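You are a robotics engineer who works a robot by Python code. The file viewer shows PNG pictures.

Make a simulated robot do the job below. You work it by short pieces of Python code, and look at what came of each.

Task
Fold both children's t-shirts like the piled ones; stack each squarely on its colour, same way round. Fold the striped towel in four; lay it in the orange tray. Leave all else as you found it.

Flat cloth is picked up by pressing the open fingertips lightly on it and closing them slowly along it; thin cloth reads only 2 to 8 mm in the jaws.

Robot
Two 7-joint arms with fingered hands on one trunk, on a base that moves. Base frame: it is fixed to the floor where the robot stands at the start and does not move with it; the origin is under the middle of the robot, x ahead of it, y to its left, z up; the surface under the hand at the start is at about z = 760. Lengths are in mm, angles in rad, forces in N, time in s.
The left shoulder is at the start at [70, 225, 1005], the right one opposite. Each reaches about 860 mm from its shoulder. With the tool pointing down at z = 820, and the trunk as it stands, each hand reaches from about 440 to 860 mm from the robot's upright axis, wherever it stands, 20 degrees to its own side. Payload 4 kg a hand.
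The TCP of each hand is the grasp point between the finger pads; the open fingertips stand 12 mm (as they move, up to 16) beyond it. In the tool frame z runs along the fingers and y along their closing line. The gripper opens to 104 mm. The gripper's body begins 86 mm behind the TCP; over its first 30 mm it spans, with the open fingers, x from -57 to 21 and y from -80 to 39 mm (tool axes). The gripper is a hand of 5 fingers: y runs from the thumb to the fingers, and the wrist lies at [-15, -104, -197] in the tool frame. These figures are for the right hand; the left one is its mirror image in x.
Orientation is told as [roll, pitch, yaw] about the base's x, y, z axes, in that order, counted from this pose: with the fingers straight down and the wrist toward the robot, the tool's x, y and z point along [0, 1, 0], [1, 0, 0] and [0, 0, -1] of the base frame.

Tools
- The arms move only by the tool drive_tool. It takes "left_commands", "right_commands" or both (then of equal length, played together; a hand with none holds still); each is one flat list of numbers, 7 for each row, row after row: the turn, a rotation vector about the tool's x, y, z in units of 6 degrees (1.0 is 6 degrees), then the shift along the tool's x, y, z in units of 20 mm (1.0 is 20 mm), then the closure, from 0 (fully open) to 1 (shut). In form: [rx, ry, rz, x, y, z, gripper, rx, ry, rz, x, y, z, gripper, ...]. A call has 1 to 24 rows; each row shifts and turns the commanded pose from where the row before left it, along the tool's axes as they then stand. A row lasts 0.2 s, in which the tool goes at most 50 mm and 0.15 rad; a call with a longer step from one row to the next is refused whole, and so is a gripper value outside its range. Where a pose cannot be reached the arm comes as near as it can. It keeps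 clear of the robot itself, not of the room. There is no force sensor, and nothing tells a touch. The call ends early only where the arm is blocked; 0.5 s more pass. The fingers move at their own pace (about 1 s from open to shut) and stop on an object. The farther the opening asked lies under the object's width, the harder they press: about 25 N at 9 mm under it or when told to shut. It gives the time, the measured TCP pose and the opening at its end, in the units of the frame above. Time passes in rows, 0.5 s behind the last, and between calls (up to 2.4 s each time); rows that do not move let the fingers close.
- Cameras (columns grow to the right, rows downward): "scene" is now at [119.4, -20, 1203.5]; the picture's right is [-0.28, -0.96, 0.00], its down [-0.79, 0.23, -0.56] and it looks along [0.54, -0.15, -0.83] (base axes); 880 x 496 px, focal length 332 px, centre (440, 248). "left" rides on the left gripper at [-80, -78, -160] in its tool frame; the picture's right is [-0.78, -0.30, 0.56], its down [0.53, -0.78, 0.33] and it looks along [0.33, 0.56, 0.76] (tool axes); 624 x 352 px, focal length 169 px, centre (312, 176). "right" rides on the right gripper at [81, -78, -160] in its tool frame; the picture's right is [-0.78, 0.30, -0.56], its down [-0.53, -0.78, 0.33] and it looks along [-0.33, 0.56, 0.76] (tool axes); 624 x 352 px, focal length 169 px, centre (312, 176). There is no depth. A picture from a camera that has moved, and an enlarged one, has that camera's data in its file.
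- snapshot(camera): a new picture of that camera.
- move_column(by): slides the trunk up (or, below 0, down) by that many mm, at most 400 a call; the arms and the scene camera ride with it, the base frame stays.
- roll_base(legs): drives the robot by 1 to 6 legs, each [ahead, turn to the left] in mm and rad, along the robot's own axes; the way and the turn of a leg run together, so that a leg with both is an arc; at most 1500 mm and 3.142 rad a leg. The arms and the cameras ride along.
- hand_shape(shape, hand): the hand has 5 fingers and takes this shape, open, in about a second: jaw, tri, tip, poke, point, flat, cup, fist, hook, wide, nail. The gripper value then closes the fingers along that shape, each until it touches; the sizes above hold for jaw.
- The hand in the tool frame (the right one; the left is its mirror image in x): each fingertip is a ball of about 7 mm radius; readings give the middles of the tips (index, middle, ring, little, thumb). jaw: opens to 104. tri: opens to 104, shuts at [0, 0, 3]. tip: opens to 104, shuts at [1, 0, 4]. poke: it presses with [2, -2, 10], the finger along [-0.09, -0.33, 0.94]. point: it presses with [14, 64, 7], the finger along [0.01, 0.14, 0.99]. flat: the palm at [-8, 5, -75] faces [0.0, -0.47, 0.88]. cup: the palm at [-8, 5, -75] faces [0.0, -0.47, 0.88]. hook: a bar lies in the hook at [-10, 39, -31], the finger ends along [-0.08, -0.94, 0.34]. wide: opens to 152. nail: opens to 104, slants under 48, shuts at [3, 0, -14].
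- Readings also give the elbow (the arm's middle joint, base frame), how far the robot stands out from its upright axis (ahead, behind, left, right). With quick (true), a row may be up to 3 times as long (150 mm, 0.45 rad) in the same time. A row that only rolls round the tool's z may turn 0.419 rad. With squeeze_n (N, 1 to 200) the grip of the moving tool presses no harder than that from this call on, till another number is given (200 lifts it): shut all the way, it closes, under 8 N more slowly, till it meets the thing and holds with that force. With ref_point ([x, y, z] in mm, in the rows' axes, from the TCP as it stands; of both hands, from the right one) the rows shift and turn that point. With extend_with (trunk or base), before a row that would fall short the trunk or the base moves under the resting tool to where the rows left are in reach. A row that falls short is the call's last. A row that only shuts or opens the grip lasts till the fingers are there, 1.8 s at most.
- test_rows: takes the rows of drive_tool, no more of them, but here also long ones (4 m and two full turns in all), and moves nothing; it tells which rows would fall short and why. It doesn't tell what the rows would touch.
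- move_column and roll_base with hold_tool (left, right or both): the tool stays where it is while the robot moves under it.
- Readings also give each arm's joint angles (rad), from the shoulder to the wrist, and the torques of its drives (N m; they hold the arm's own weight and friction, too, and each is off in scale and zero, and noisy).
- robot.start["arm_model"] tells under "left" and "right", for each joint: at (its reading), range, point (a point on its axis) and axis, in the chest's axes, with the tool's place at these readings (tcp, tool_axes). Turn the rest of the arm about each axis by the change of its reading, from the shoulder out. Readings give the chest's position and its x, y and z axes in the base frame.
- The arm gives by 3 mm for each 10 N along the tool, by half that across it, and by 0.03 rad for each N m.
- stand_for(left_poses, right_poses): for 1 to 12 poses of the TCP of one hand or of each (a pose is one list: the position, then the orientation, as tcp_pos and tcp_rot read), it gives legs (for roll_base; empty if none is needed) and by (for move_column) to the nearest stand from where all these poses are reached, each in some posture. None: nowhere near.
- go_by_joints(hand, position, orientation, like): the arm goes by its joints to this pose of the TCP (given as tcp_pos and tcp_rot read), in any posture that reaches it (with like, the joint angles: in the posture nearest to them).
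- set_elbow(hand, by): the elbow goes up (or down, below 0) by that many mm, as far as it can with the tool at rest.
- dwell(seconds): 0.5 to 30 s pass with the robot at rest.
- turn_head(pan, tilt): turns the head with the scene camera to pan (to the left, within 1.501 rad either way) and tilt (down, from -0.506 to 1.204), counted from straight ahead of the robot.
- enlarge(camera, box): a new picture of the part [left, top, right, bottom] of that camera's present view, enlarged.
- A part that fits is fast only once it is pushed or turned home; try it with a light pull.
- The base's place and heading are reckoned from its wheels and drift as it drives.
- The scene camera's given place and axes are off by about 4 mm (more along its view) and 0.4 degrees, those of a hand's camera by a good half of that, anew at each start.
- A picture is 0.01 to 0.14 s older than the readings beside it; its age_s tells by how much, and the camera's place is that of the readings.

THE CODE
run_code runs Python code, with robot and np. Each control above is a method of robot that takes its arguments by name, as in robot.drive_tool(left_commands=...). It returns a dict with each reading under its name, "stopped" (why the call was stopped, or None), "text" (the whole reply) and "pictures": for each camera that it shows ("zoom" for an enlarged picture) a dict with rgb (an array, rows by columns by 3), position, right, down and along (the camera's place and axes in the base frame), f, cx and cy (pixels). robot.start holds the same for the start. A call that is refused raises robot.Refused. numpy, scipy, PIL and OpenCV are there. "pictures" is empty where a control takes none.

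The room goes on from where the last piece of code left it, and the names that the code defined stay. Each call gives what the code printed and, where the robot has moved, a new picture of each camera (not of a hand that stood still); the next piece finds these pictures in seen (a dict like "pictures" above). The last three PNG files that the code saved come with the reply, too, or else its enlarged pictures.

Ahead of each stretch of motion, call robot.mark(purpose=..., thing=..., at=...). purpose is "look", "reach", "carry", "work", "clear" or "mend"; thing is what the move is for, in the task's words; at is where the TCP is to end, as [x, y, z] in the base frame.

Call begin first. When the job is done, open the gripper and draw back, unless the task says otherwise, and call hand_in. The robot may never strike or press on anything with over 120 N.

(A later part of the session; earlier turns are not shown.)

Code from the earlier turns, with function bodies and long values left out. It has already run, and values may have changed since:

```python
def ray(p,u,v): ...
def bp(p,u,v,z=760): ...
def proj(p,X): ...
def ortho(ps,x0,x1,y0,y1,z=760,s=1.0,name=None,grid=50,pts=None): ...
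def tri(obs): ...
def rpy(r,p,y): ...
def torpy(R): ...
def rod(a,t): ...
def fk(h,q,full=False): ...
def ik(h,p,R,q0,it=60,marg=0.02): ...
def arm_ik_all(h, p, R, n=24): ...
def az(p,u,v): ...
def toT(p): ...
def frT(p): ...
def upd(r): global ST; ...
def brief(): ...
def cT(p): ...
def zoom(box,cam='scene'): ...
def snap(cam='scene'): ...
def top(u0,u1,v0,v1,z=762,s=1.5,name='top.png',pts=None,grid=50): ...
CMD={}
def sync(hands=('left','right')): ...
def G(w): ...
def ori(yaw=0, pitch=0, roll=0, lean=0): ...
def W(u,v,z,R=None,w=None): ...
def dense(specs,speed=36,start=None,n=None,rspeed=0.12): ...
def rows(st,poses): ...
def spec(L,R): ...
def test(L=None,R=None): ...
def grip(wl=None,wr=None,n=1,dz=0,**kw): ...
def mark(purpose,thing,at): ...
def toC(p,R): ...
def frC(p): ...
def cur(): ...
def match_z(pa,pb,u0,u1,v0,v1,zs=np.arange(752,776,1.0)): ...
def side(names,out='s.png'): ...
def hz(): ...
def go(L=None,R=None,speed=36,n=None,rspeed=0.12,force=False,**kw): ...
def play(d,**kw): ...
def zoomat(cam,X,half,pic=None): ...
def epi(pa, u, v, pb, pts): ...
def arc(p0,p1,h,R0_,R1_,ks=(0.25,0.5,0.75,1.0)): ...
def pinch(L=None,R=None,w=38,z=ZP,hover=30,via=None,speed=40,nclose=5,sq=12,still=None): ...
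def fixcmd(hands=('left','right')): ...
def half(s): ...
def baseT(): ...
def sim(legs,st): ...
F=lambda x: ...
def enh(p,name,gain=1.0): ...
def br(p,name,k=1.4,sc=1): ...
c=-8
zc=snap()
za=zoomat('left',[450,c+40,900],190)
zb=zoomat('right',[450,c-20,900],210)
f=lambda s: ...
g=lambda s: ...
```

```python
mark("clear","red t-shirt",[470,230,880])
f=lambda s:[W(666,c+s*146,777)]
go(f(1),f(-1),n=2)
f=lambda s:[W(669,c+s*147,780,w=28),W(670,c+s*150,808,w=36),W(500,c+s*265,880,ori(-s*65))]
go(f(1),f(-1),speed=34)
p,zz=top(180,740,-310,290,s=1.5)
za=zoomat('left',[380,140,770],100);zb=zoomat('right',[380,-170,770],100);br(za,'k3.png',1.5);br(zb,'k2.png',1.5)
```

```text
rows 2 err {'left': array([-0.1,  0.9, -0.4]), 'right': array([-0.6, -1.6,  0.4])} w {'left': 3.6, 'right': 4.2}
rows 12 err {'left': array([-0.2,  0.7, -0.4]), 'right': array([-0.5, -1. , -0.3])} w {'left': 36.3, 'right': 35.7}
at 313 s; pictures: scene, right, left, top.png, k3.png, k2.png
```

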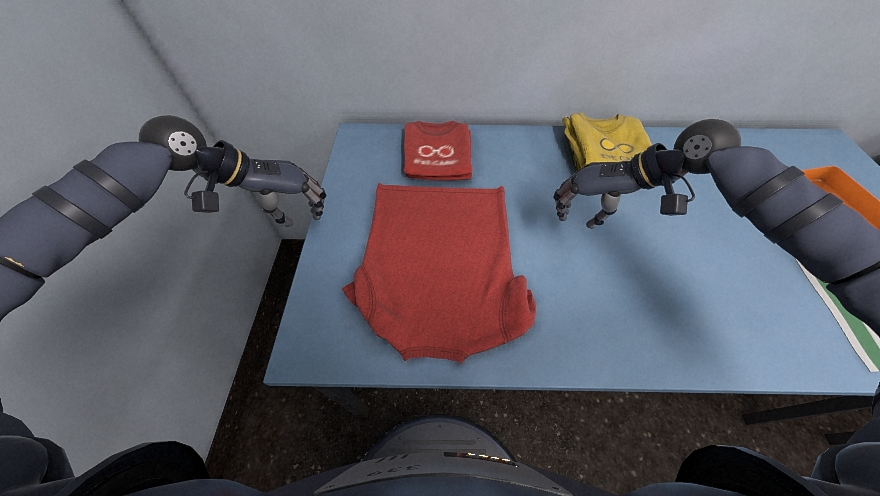

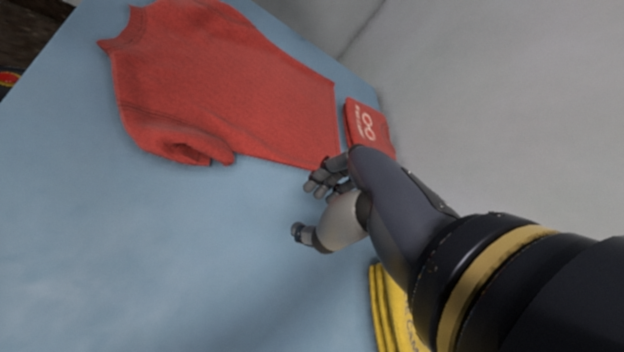

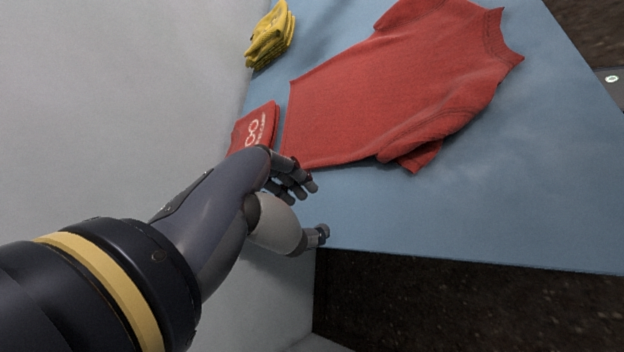

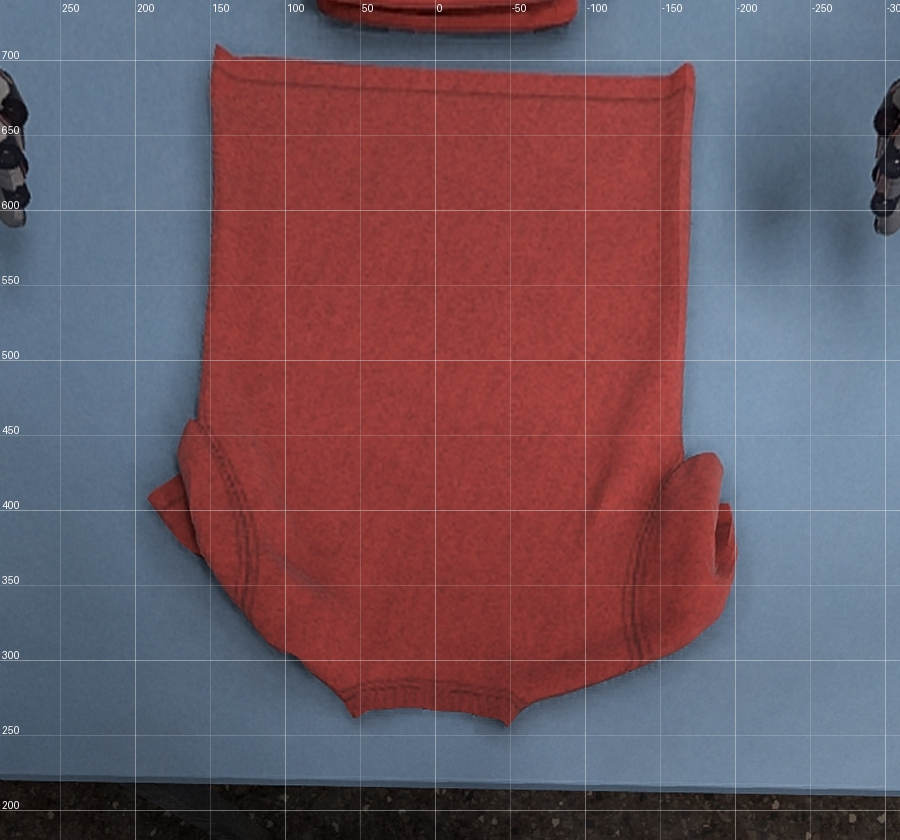

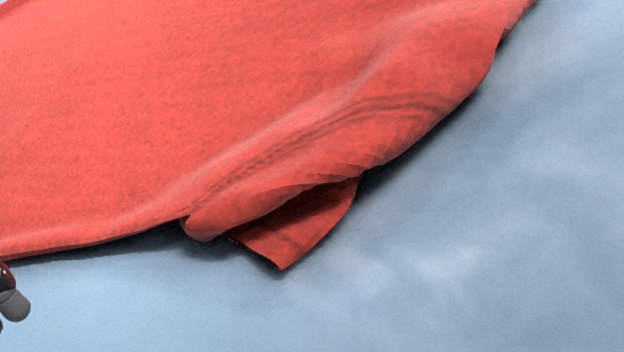

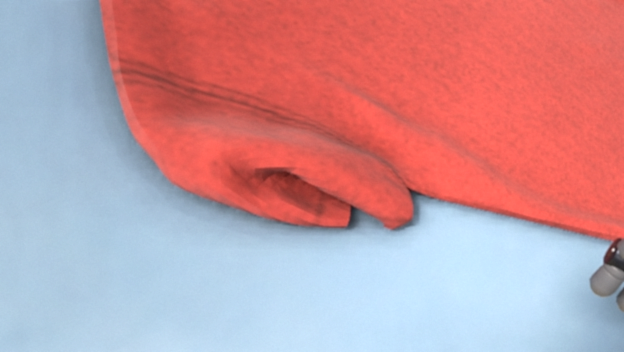

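```python
mark("work","red t-shirt",[362,240,771])
Ro=lambda s:ori(0,0,-s*8)
go([W(394,192,805,Ro(1),3),W(393,185,778)],[W(385,-209,805,Ro(-1),3),W(384,-203,778)],speed=36)
go([W(393,184,771.5)],[W(384,-202,771.5)],n=2)
hz()
```

```text
rows 12 err {'left': array([ 0.6,  0.2, -0.6]), 'right': array([-1. , -0.8, -0.5])} w {'left': 5.5, 'right': 7.4}
rows 2 err {'left': array([1.2, 0.5, 1.4]), 'right': array([-0.3, -0.9,  1. ])} w {'left': 2.5, 'right': 4.6}
at 317 s; pictures: scene, right, left, hz.png
```

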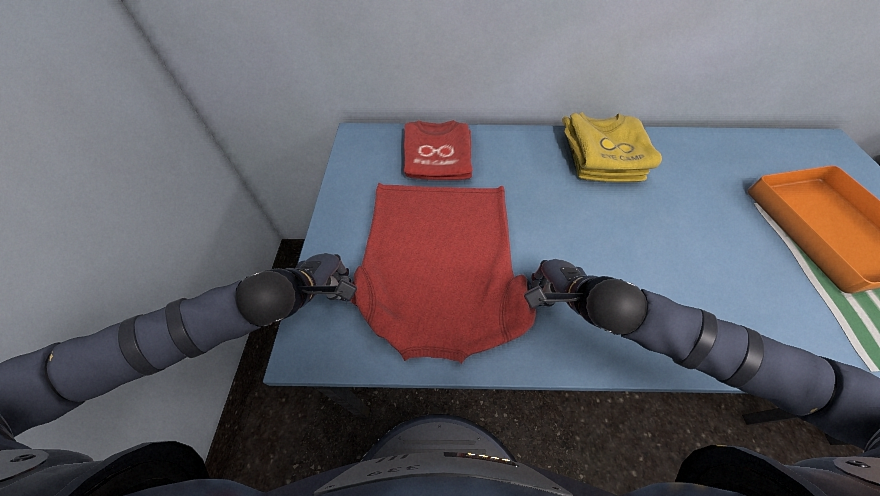

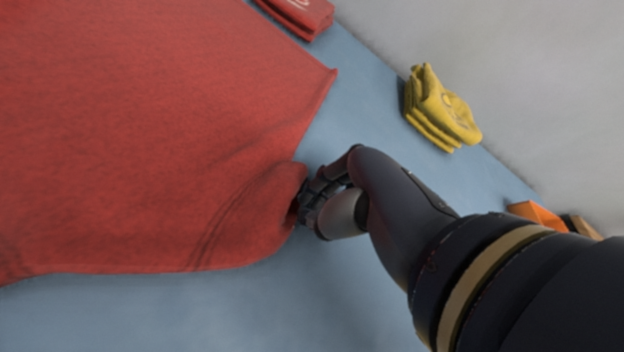

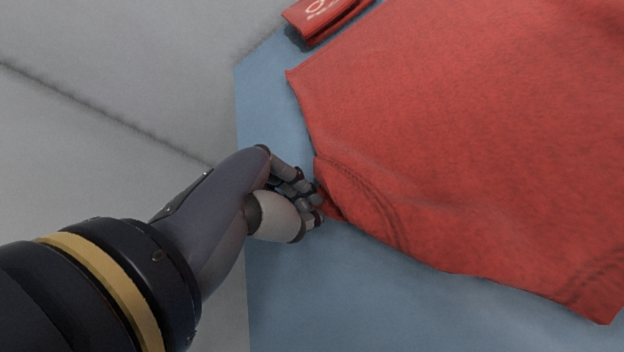

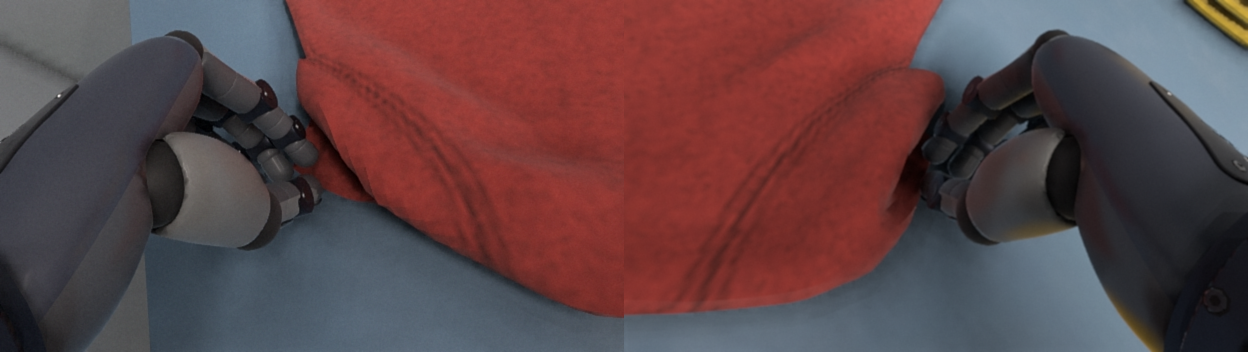

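```python
go([W(366,236,771.5)],[W(356,-252,771.5)],speed=12)
hz();p,zz=top(200,560,-310,290,s=1.6)
```

```text
rows 6 err {'left': array([ 0.7, -0.3,  1.7]), 'right': array([-0.5, -0.2,  1.8])} w {'left': 2.7, 'right': 4.2}
at 319 s; pictures: scene, right, left, hz.png, top.png
```

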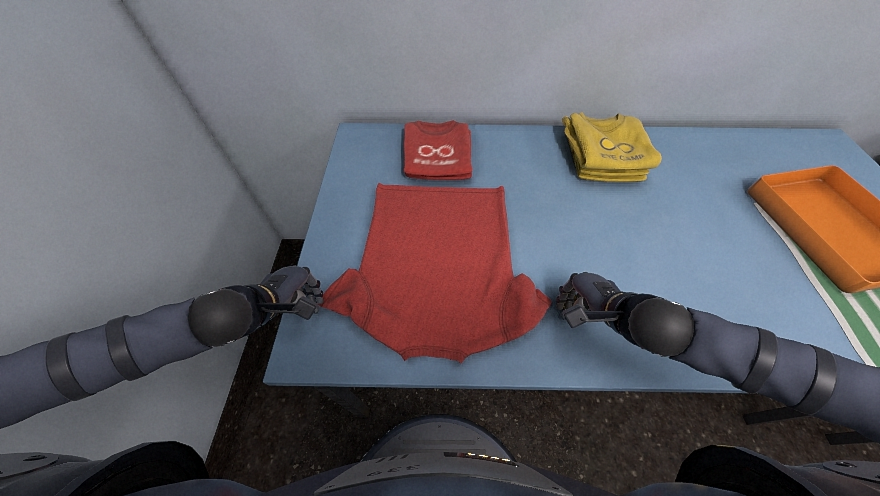

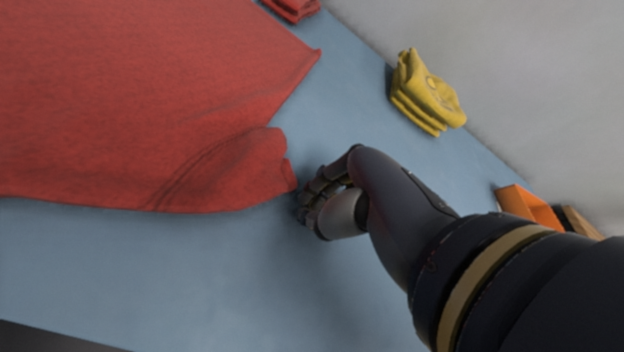

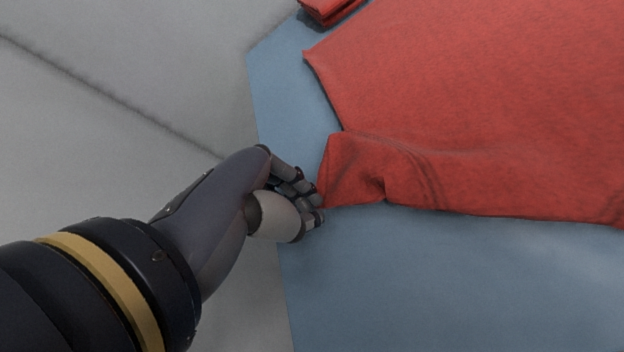

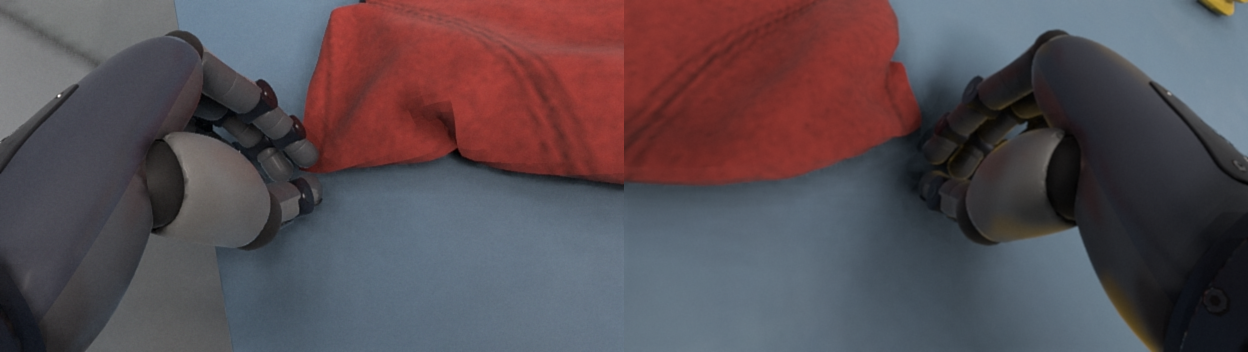

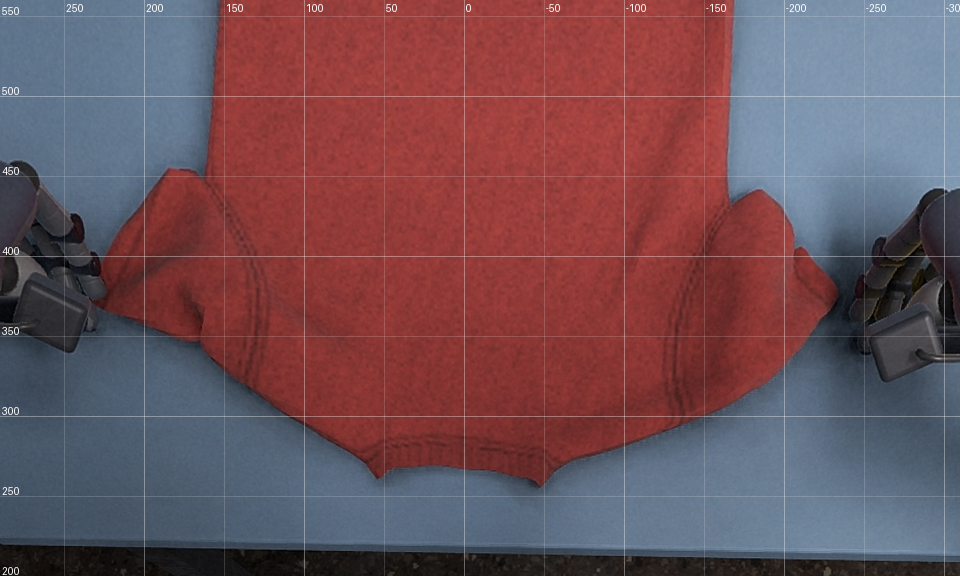

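```python
go(R=[W(360,-248,792),W(368,-222,795),W(368,-220,777),W(368,-220,771.5)],speed=20)
go([W(356,255,771.5)],[W(360,-246,771.5)],speed=10)
hz();p,zz=top(200,560,-310,290,s=1.6)
```

```text
rows 5 err {'right': array([-0.2, -0.4,  1.4])} w {'right': 4.6}
rows 4 err {'left': array([ 0.6, -0.5,  2.2]), 'right': array([-0.4,  1. ,  2.3])} w {'left': 2.7, 'right': 3.4}
at 322 s; pictures: scene, right, left, hz.png, top.png
```

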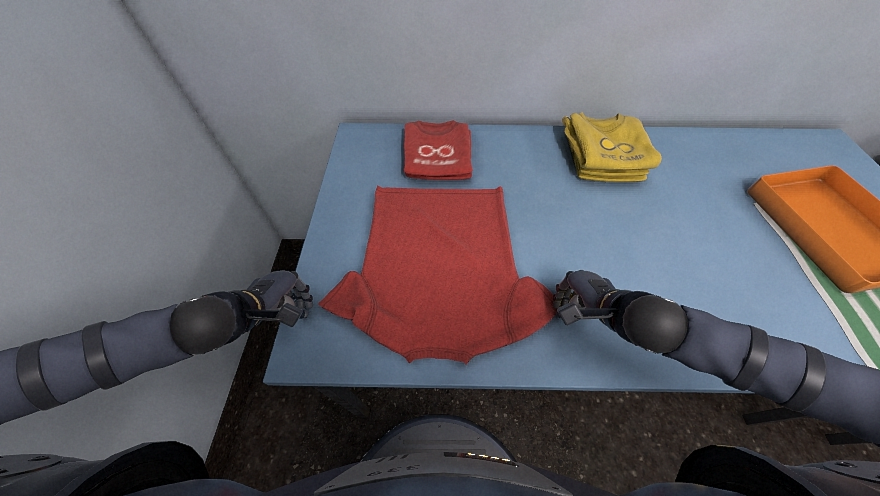

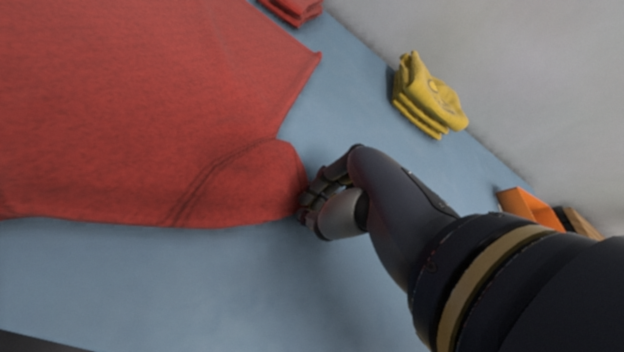

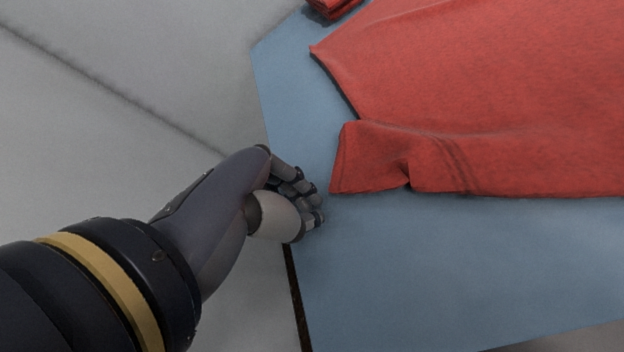

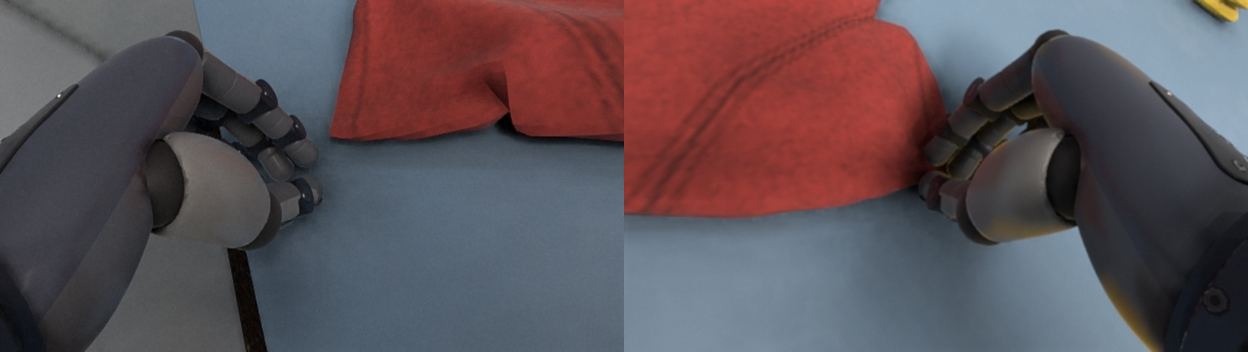

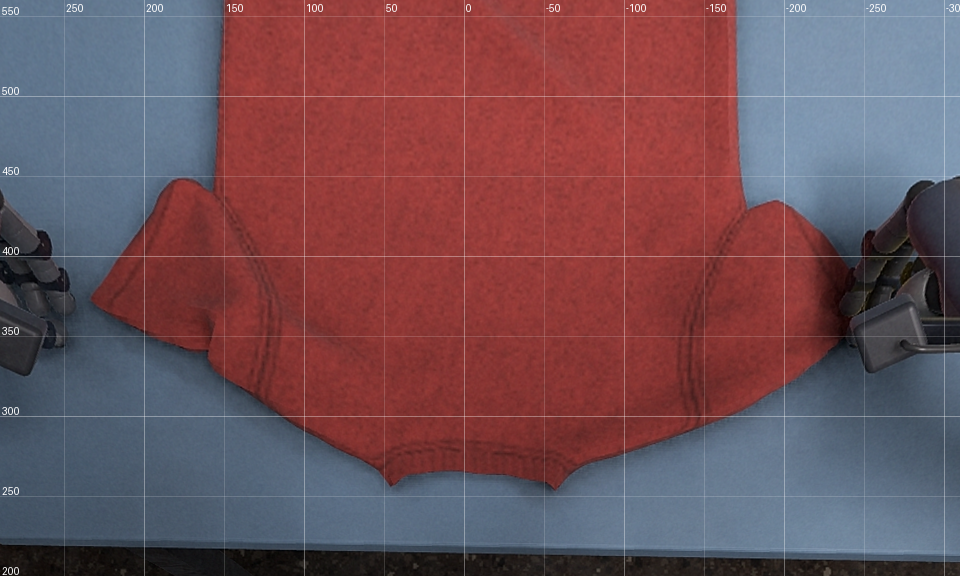

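```python
mark("reach","red t-shirt",[370,-235,771])
go([W(358,255,800),W(450,215,870,ori(-50),28)],[W(360,-247,800),W(345,-290,850,ori(55),30)],speed=34)
upd(robot.roll_base(legs=[[70,0]]))
```

```text
rows 10 err {'left': array([ 0.4,  0.8, -0.8]), 'right': array([-1.1, -0.9, -0.2])} w {'left': 26.4, 'right': 29.8}
at 326 s; pictures: scene, right, left
```

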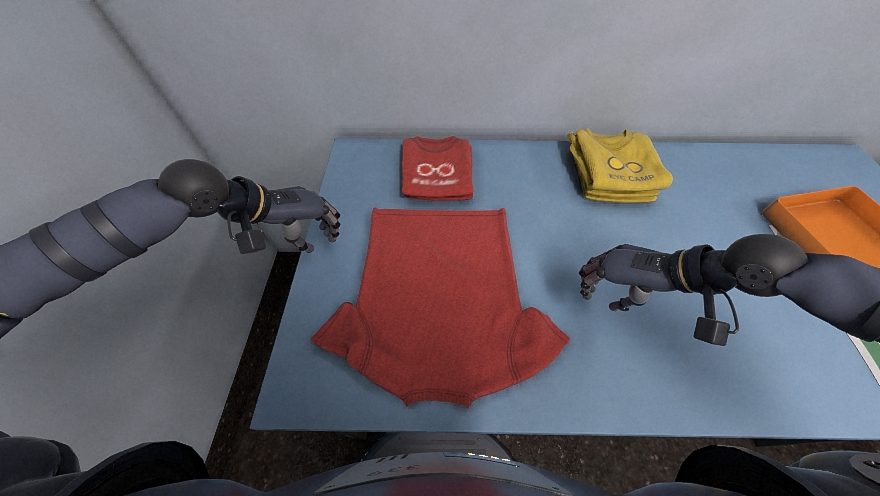

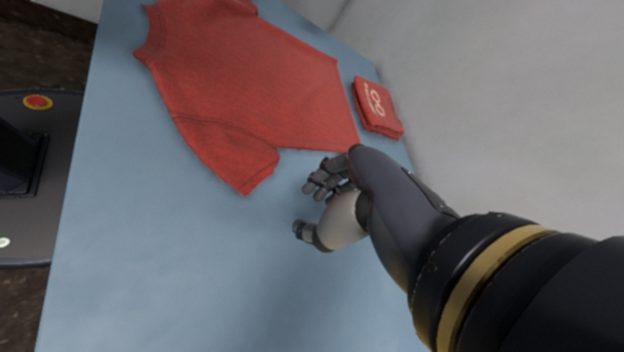

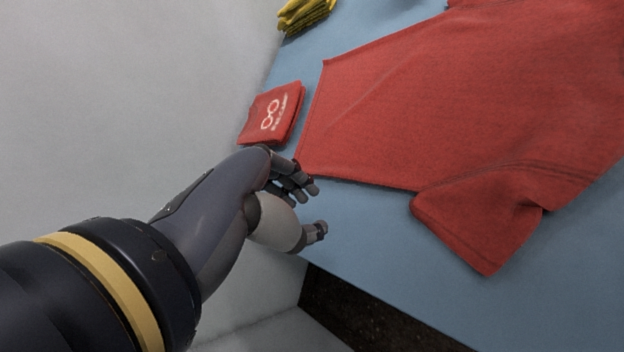

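```python
p,zz=top(200,740,-290,270,s=1.7,z=765);sync();brief()
```

```text
left T [523.4 215.3 868.1] rpyT [-0.003  0.002 -0.869] w 26.4 elbowT [ 232.  509. 1076.] q [0.775, 1.143, -0.977, 2.009, 1.306, -0.92, -0.117]
right T [ 417.  -291.4  848.7] rpyT [0.    0.    0.955] w 29.8 elbowT [ 136. -563. 1155.] q [0.485, 1.529, -0.944, 2.217, 1.489, -0.613, -0.38]
t 325.6 base [47.3, -0.9, 0.145] chest [48.0, -2.0, 1176.2] head [0.002, 0.977]
at 326 s; pictures: top.png
```

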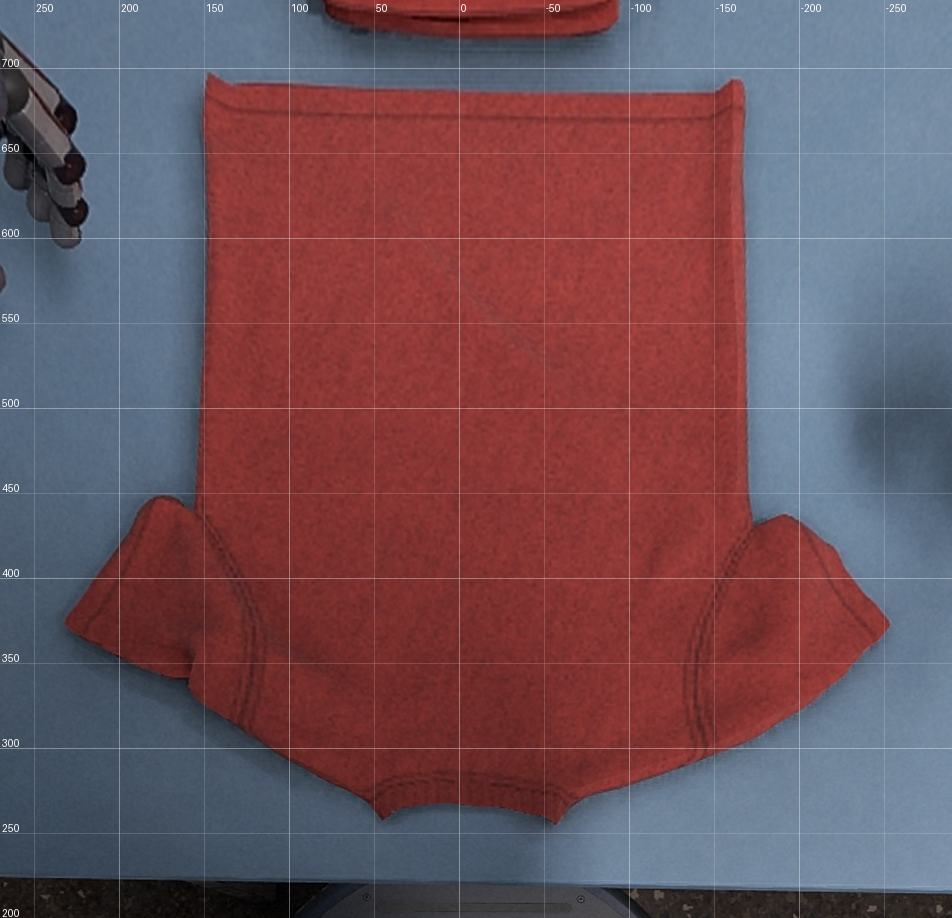

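```python
go([W(640,-100,830,ori(-70),28),W(655,-150,800,ori(-74))],[W(380,-250,825,ori(95),28),W(382,-232,800,ori(103))],speed=40);fixcmd()
pinch(L=(655,-151,ori(-74),770.5),R=(382,-231,ori(103),770.5),w=28,hover=12,still={'left':'thumb','right':'fingers'},sq=12)
print(CMD['left']['p'],CMD['right']['p']);hz()
```

```text
rows 11 err {'left': array([-0.9, -0.3,  1.6]), 'right': array([-1.3, -0. ,  0.8])} w {'left': 26.4, 'right': 29.4}
rows 9 err {'left': array([-0.4,  0.3,  0.8]), 'right': array([0.5, 0. , 0.9])} w {'left': 11.6, 'right': 15.0}
[ 651.14107702 -137.54233626  770.5       ] [ 379.5255384  -220.28192929  770.5       ]
at 331 s; pictures: scene, right, left, hz.png
```

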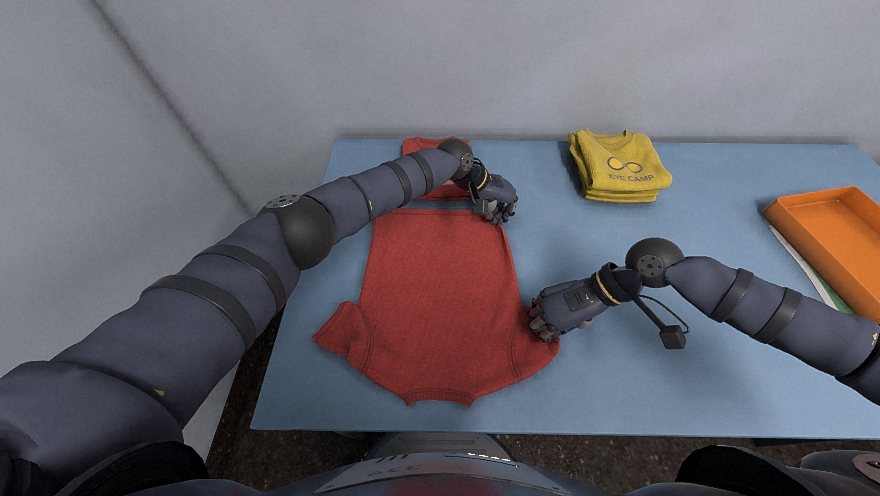

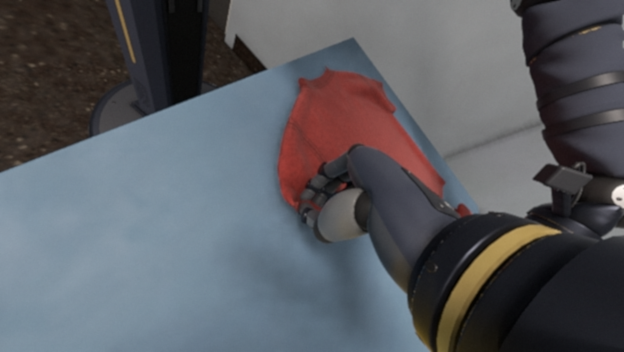

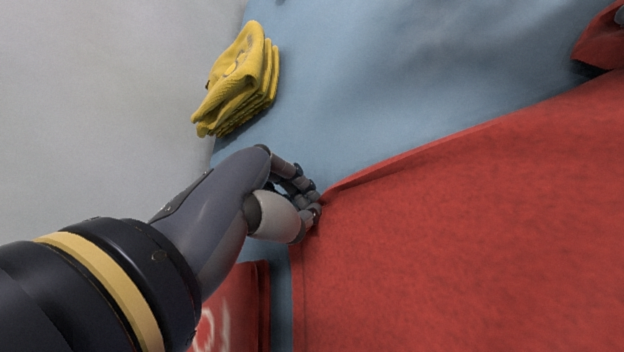

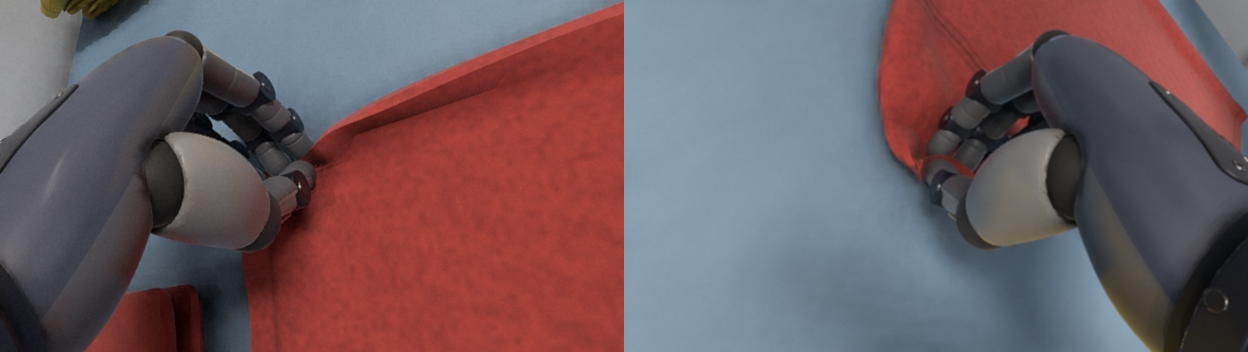

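```python
Lw=arc(CMD['left']['p'],[653,-48,782],30,CMD['left']['R'],ori(-82,-20))
Rw=arc(CMD['right']['p'],[378,26,784],92,CMD['right']['R'],ori(82,20))
mark("work","red t-shirt",[378,26,784])
go(Lw,Rw,speed=28)
p,zz=top(200,740,-200,270,s=1.7,z=767);hz()
```

```text
rows 13 err {'left': array([-0.4, -0.1, -0.1]), 'right': array([-0.1, -0.1, -0.6])} w {'left': 8.0, 'right': 5.3}
at 334 s; pictures: scene, right, left, top.png, hz.png
```

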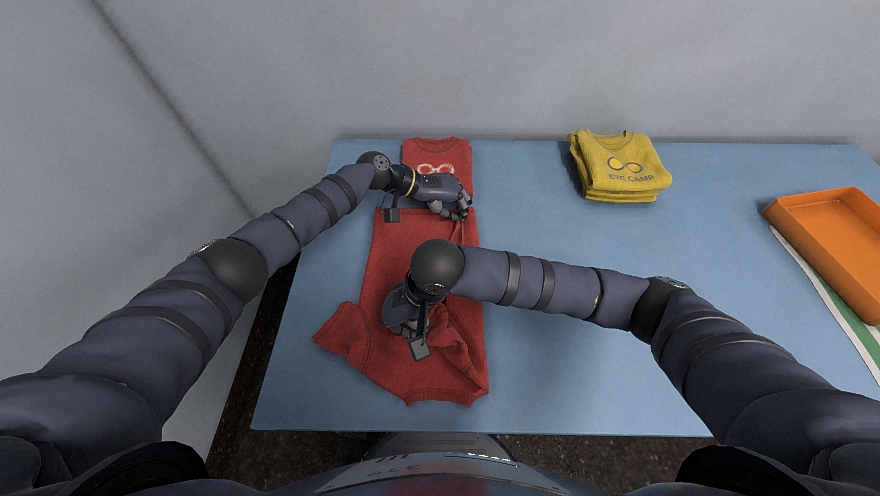

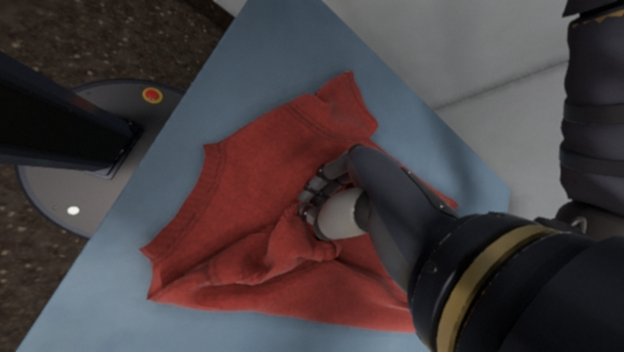

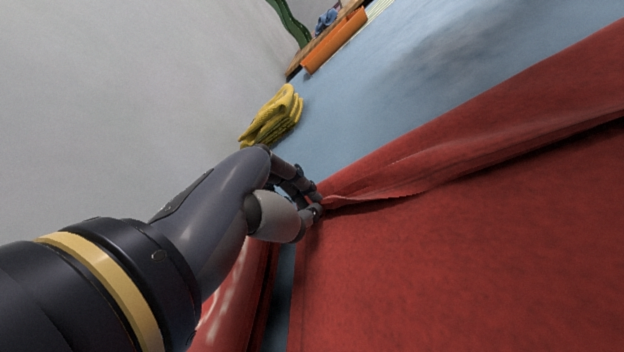

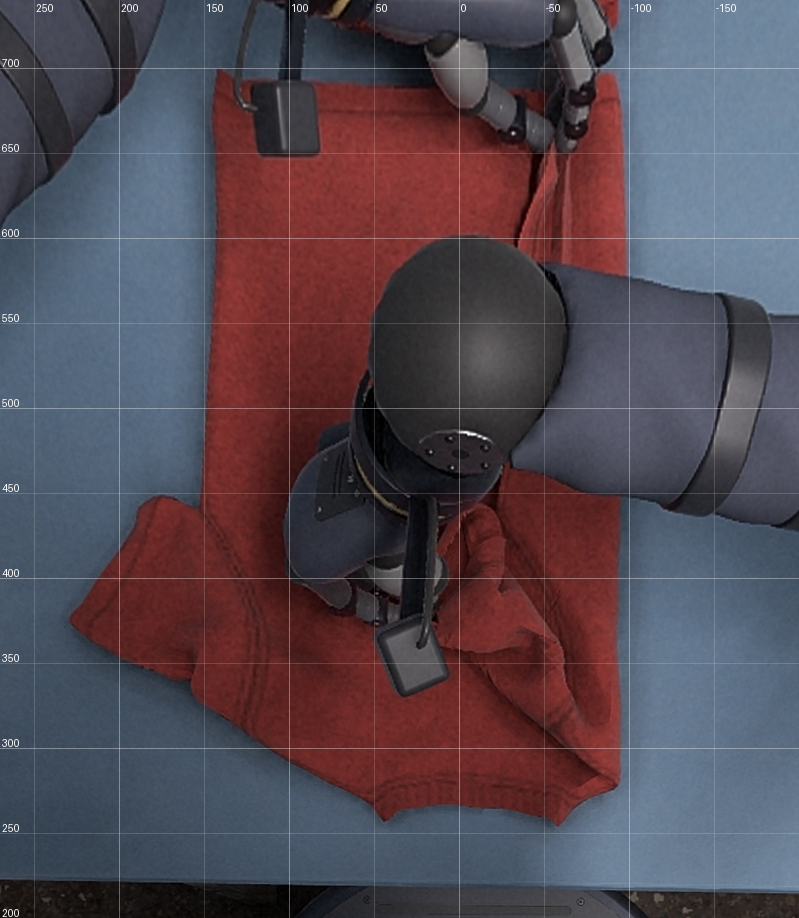

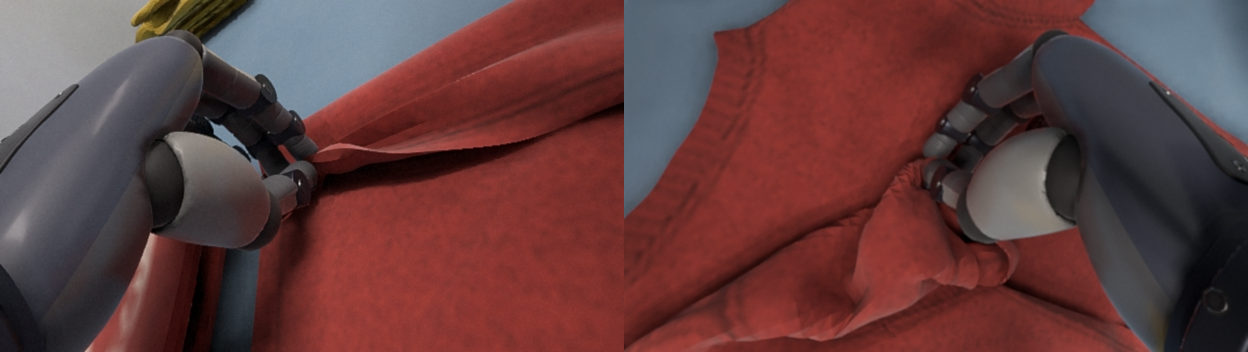

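```python
mark("clear","red t-shirt",[400,230,860])
go([W(653,-46,782)],[W(379,40,783)],n=2)
Lw=[W(653,-44,783,w=22),W(653,-28,783),W(653,-18,790),W(640,0,830,ori(-75,-5)),W(470,240,880,ori(-80),28)]
Rw=[W(379,43,783,w=22),W(381,70,781),W(384,98,782,ori(82,8)),W(388,100,820),W(540,-170,880,ori(70),28)]
go(Lw[:4],Rw[:4],speed=22)
go([W(590,150,875,ori(-78)),Lw[4]],[W(430,-60,870,ori(78)),Rw[4]],speed=42)
p,zz=top(200,740,-200,270,s=1.7,z=767)
zc=zoomat('scene',[370,0,775],95);br(zc,'k.png',1.4)
```

```text
rows 2 err {'left': array([-0.3,  1. , -0.2]), 'right': array([-0.1,  0.2,  0. ])} w {'left': 8.0, 'right': 5.3}
rows 7 err {'left': array([-1.1,  0.2, -0.1]), 'right': array([-0.2,  0. ,  0.4])} w {'left': 22.8, 'right': 23.0}
rows 9 err {'left': array([-1. , -0.3, -0.3]), 'right': array([ 0.2, -0.6,  0.5])} w {'left': 28.5, 'right': 28.9}
at 339 s; pictures: scene, right, left, top.png, k.png
```

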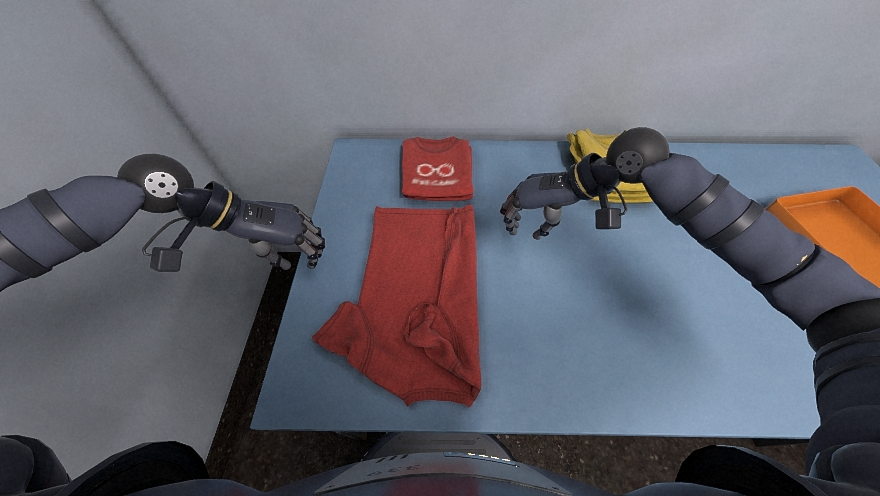

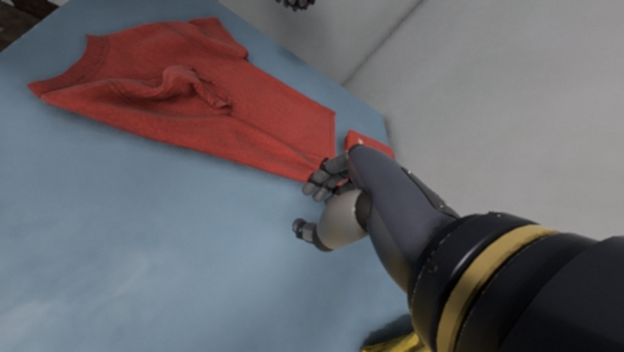

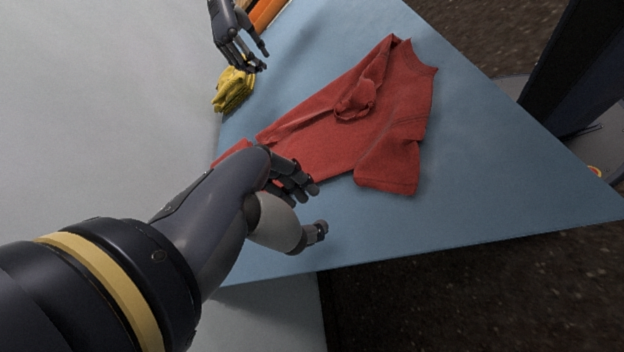

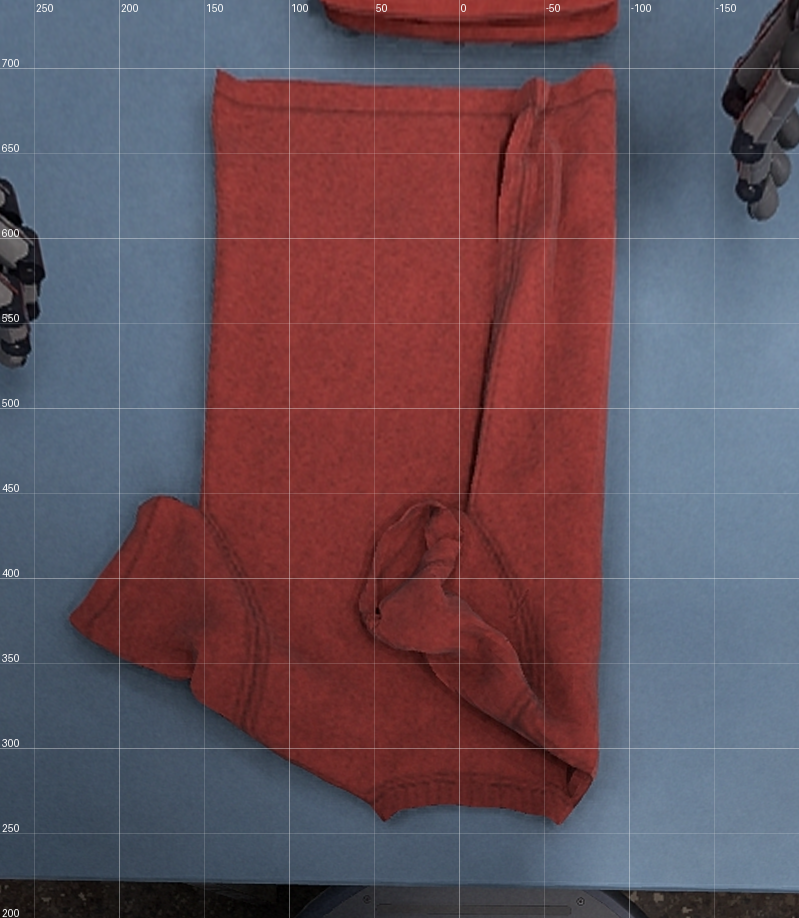

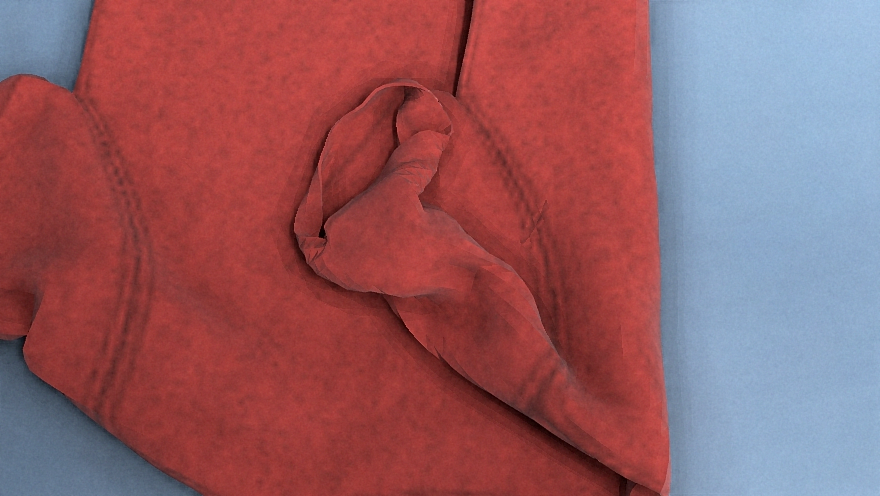

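```python
mark("reach","red t-shirt",[385,207,771])
go([W(400,220,830,ori(-98)),W(385,208,798,ori(-103))],[W(400,-80,850,ori(60),10),W(345,-35,815,ori(50),8)],speed=36)
pinch(L=(385,207,ori(-103),770.5),w=28,hover=12,still={'left':'fingers'},sq=12)
mark("work","red t-shirt",[420,55,780])
go(R=[W(350,-25,792),W(380,12,783),W(418,55,779),W(430,66,805),W(600,100,830,ori(68),28),W(658,126,798,ori(74))],speed=26)
p,zz=top(200,740,-200,270,s=1.7,z=767)
```

```text
rows 8 err {'left': array([-0.3,  0.5, -0.8]), 'right': array([ 0.1,  0.9, -0.1])} w {'left': 28.5, 'right': 7.6}
rows 9 err {'left': array([-0. ,  0.6,  1.1])} w {'left': 12.7}
rows 17 err {'right': array([-0.2, -0. ,  0.8])} w {'right': 28.7}
at 347 s; pictures: scene, right, left, top.png
```

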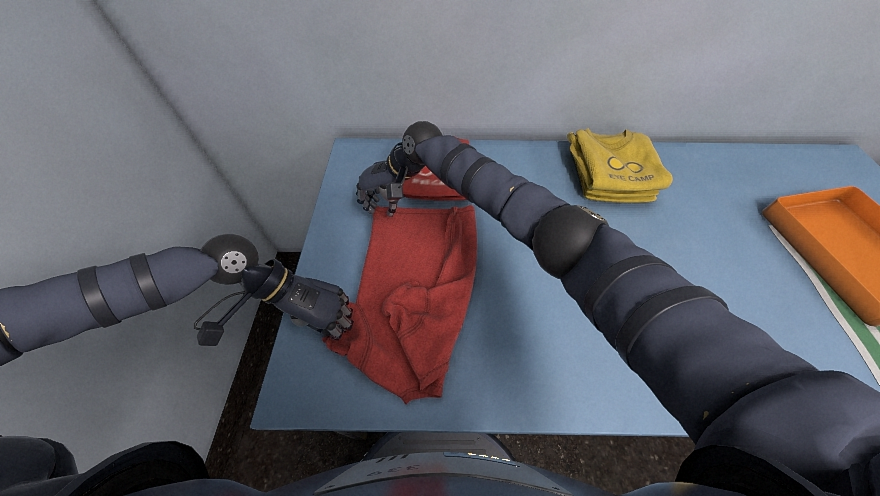

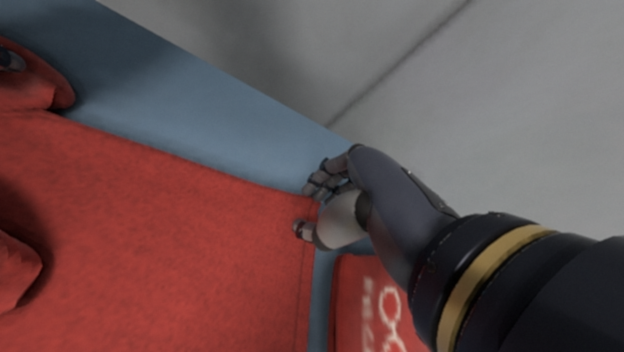

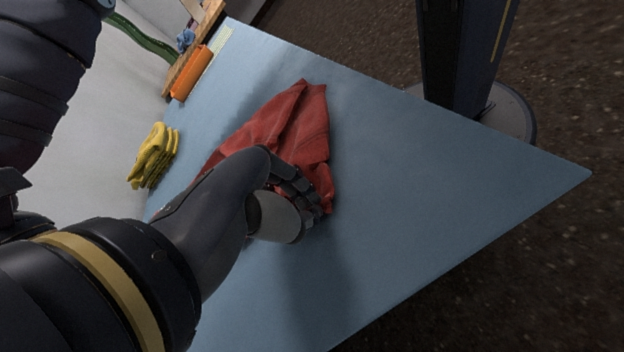

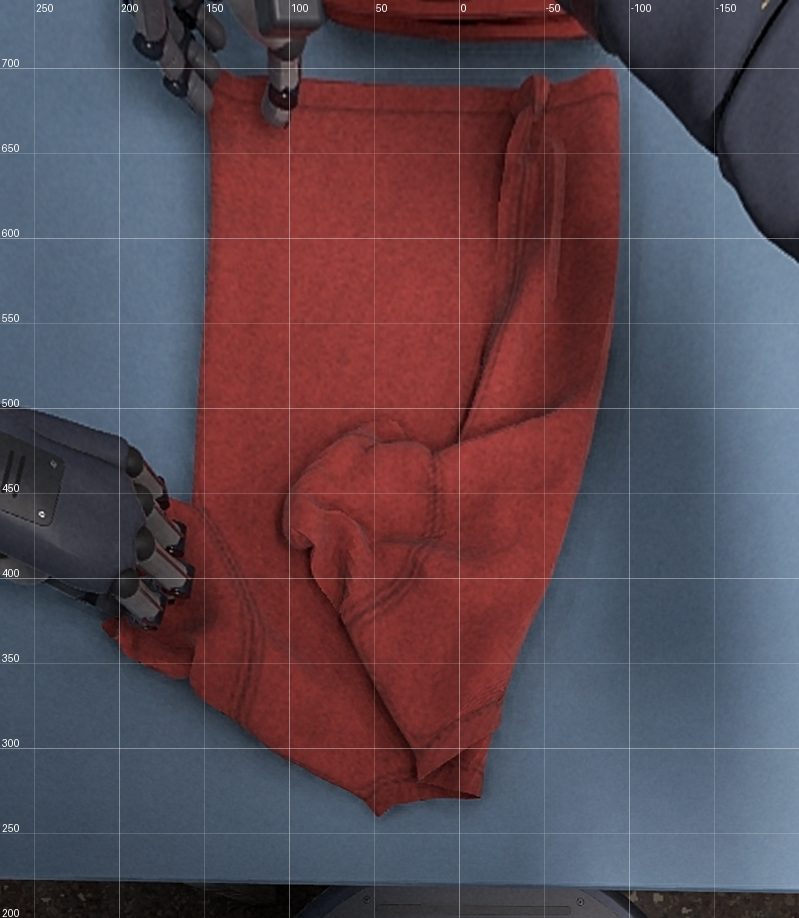

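```python
mark("mend","red t-shirt",[325,-70,776])
go(R=[W(600,100,835,ori(74),10),W(390,35,820,ori(65),6),W(384,40,790),W(383,40,776)],speed=36)
go(R=[W(327,-58,776)],speed=16)
p,zz=top(200,740,-200,270,s=1.7,z=767);hz()
```

```text
rows 11 err {'right': array([-0.5,  0.5,  0. ])} w {'right': 6.3}
rows 9 err {'right': array([-0.8, -0.2,  0.1])} w {'right': 5.9}
at 353 s; pictures: scene, right, top.png, hz.png
```

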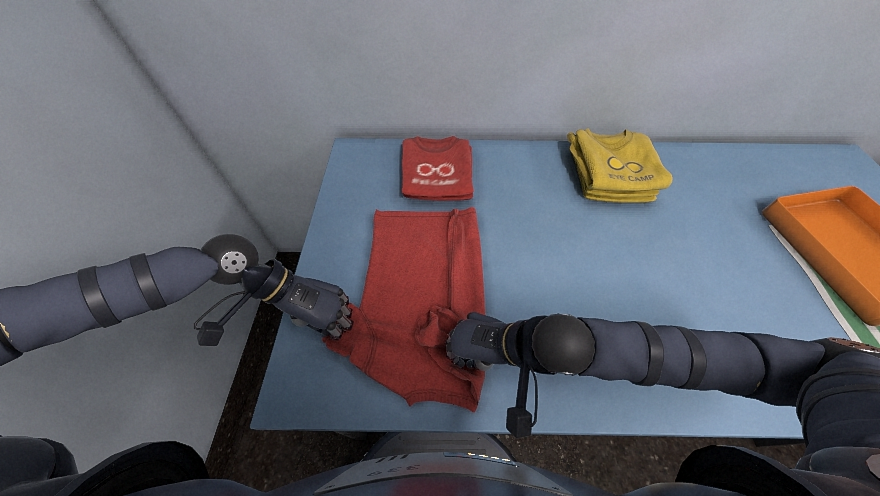

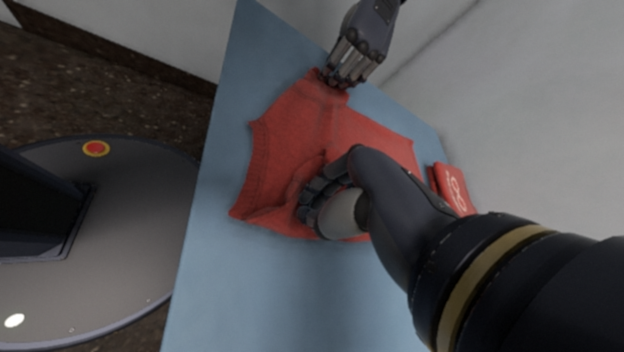

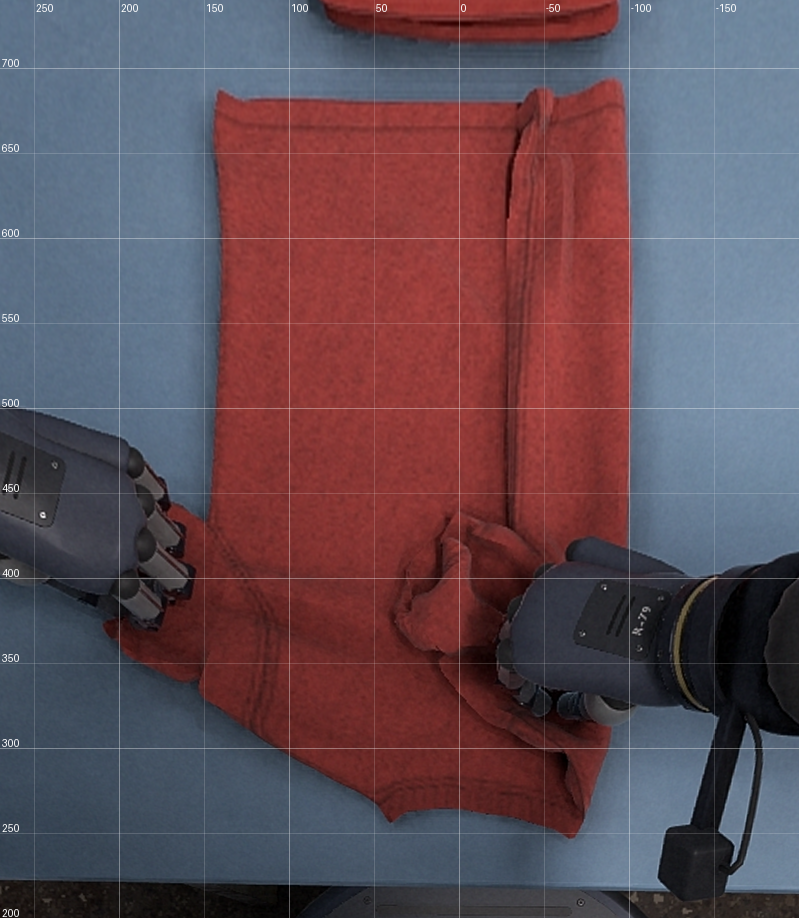

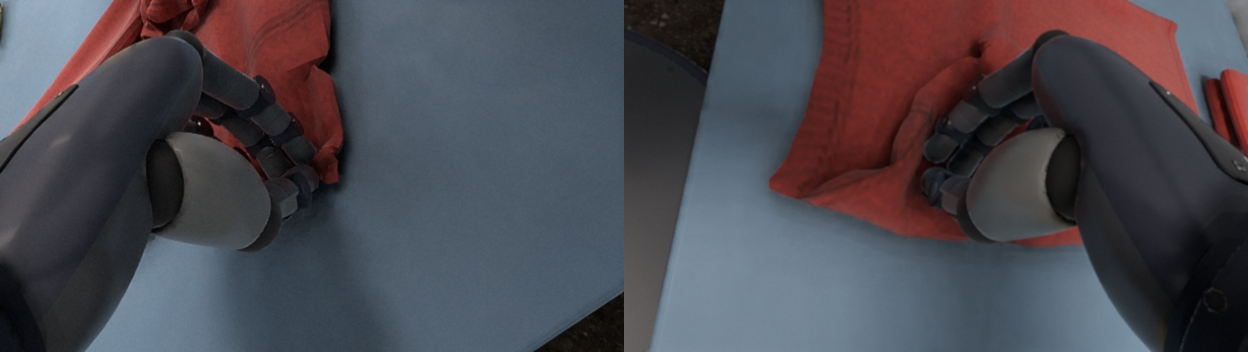

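```python
mark("reach","red t-shirt",[648,125,771])
go(R=[W(329,-59,805),W(580,80,835,ori(70),28),W(648,125,798,ori(74))],speed=36)
p,zz=top(200,740,-200,270,s=1.7,z=767)
zc=zoomat('scene',[350,-20,775],100);br(zc,'k.png',1.4)
```

```text
rows 13 err {'right': array([-0.6,  0.3,  1.1])} w {'right': 28.1}
at 356 s; pictures: scene, right, top.png, k.png
```

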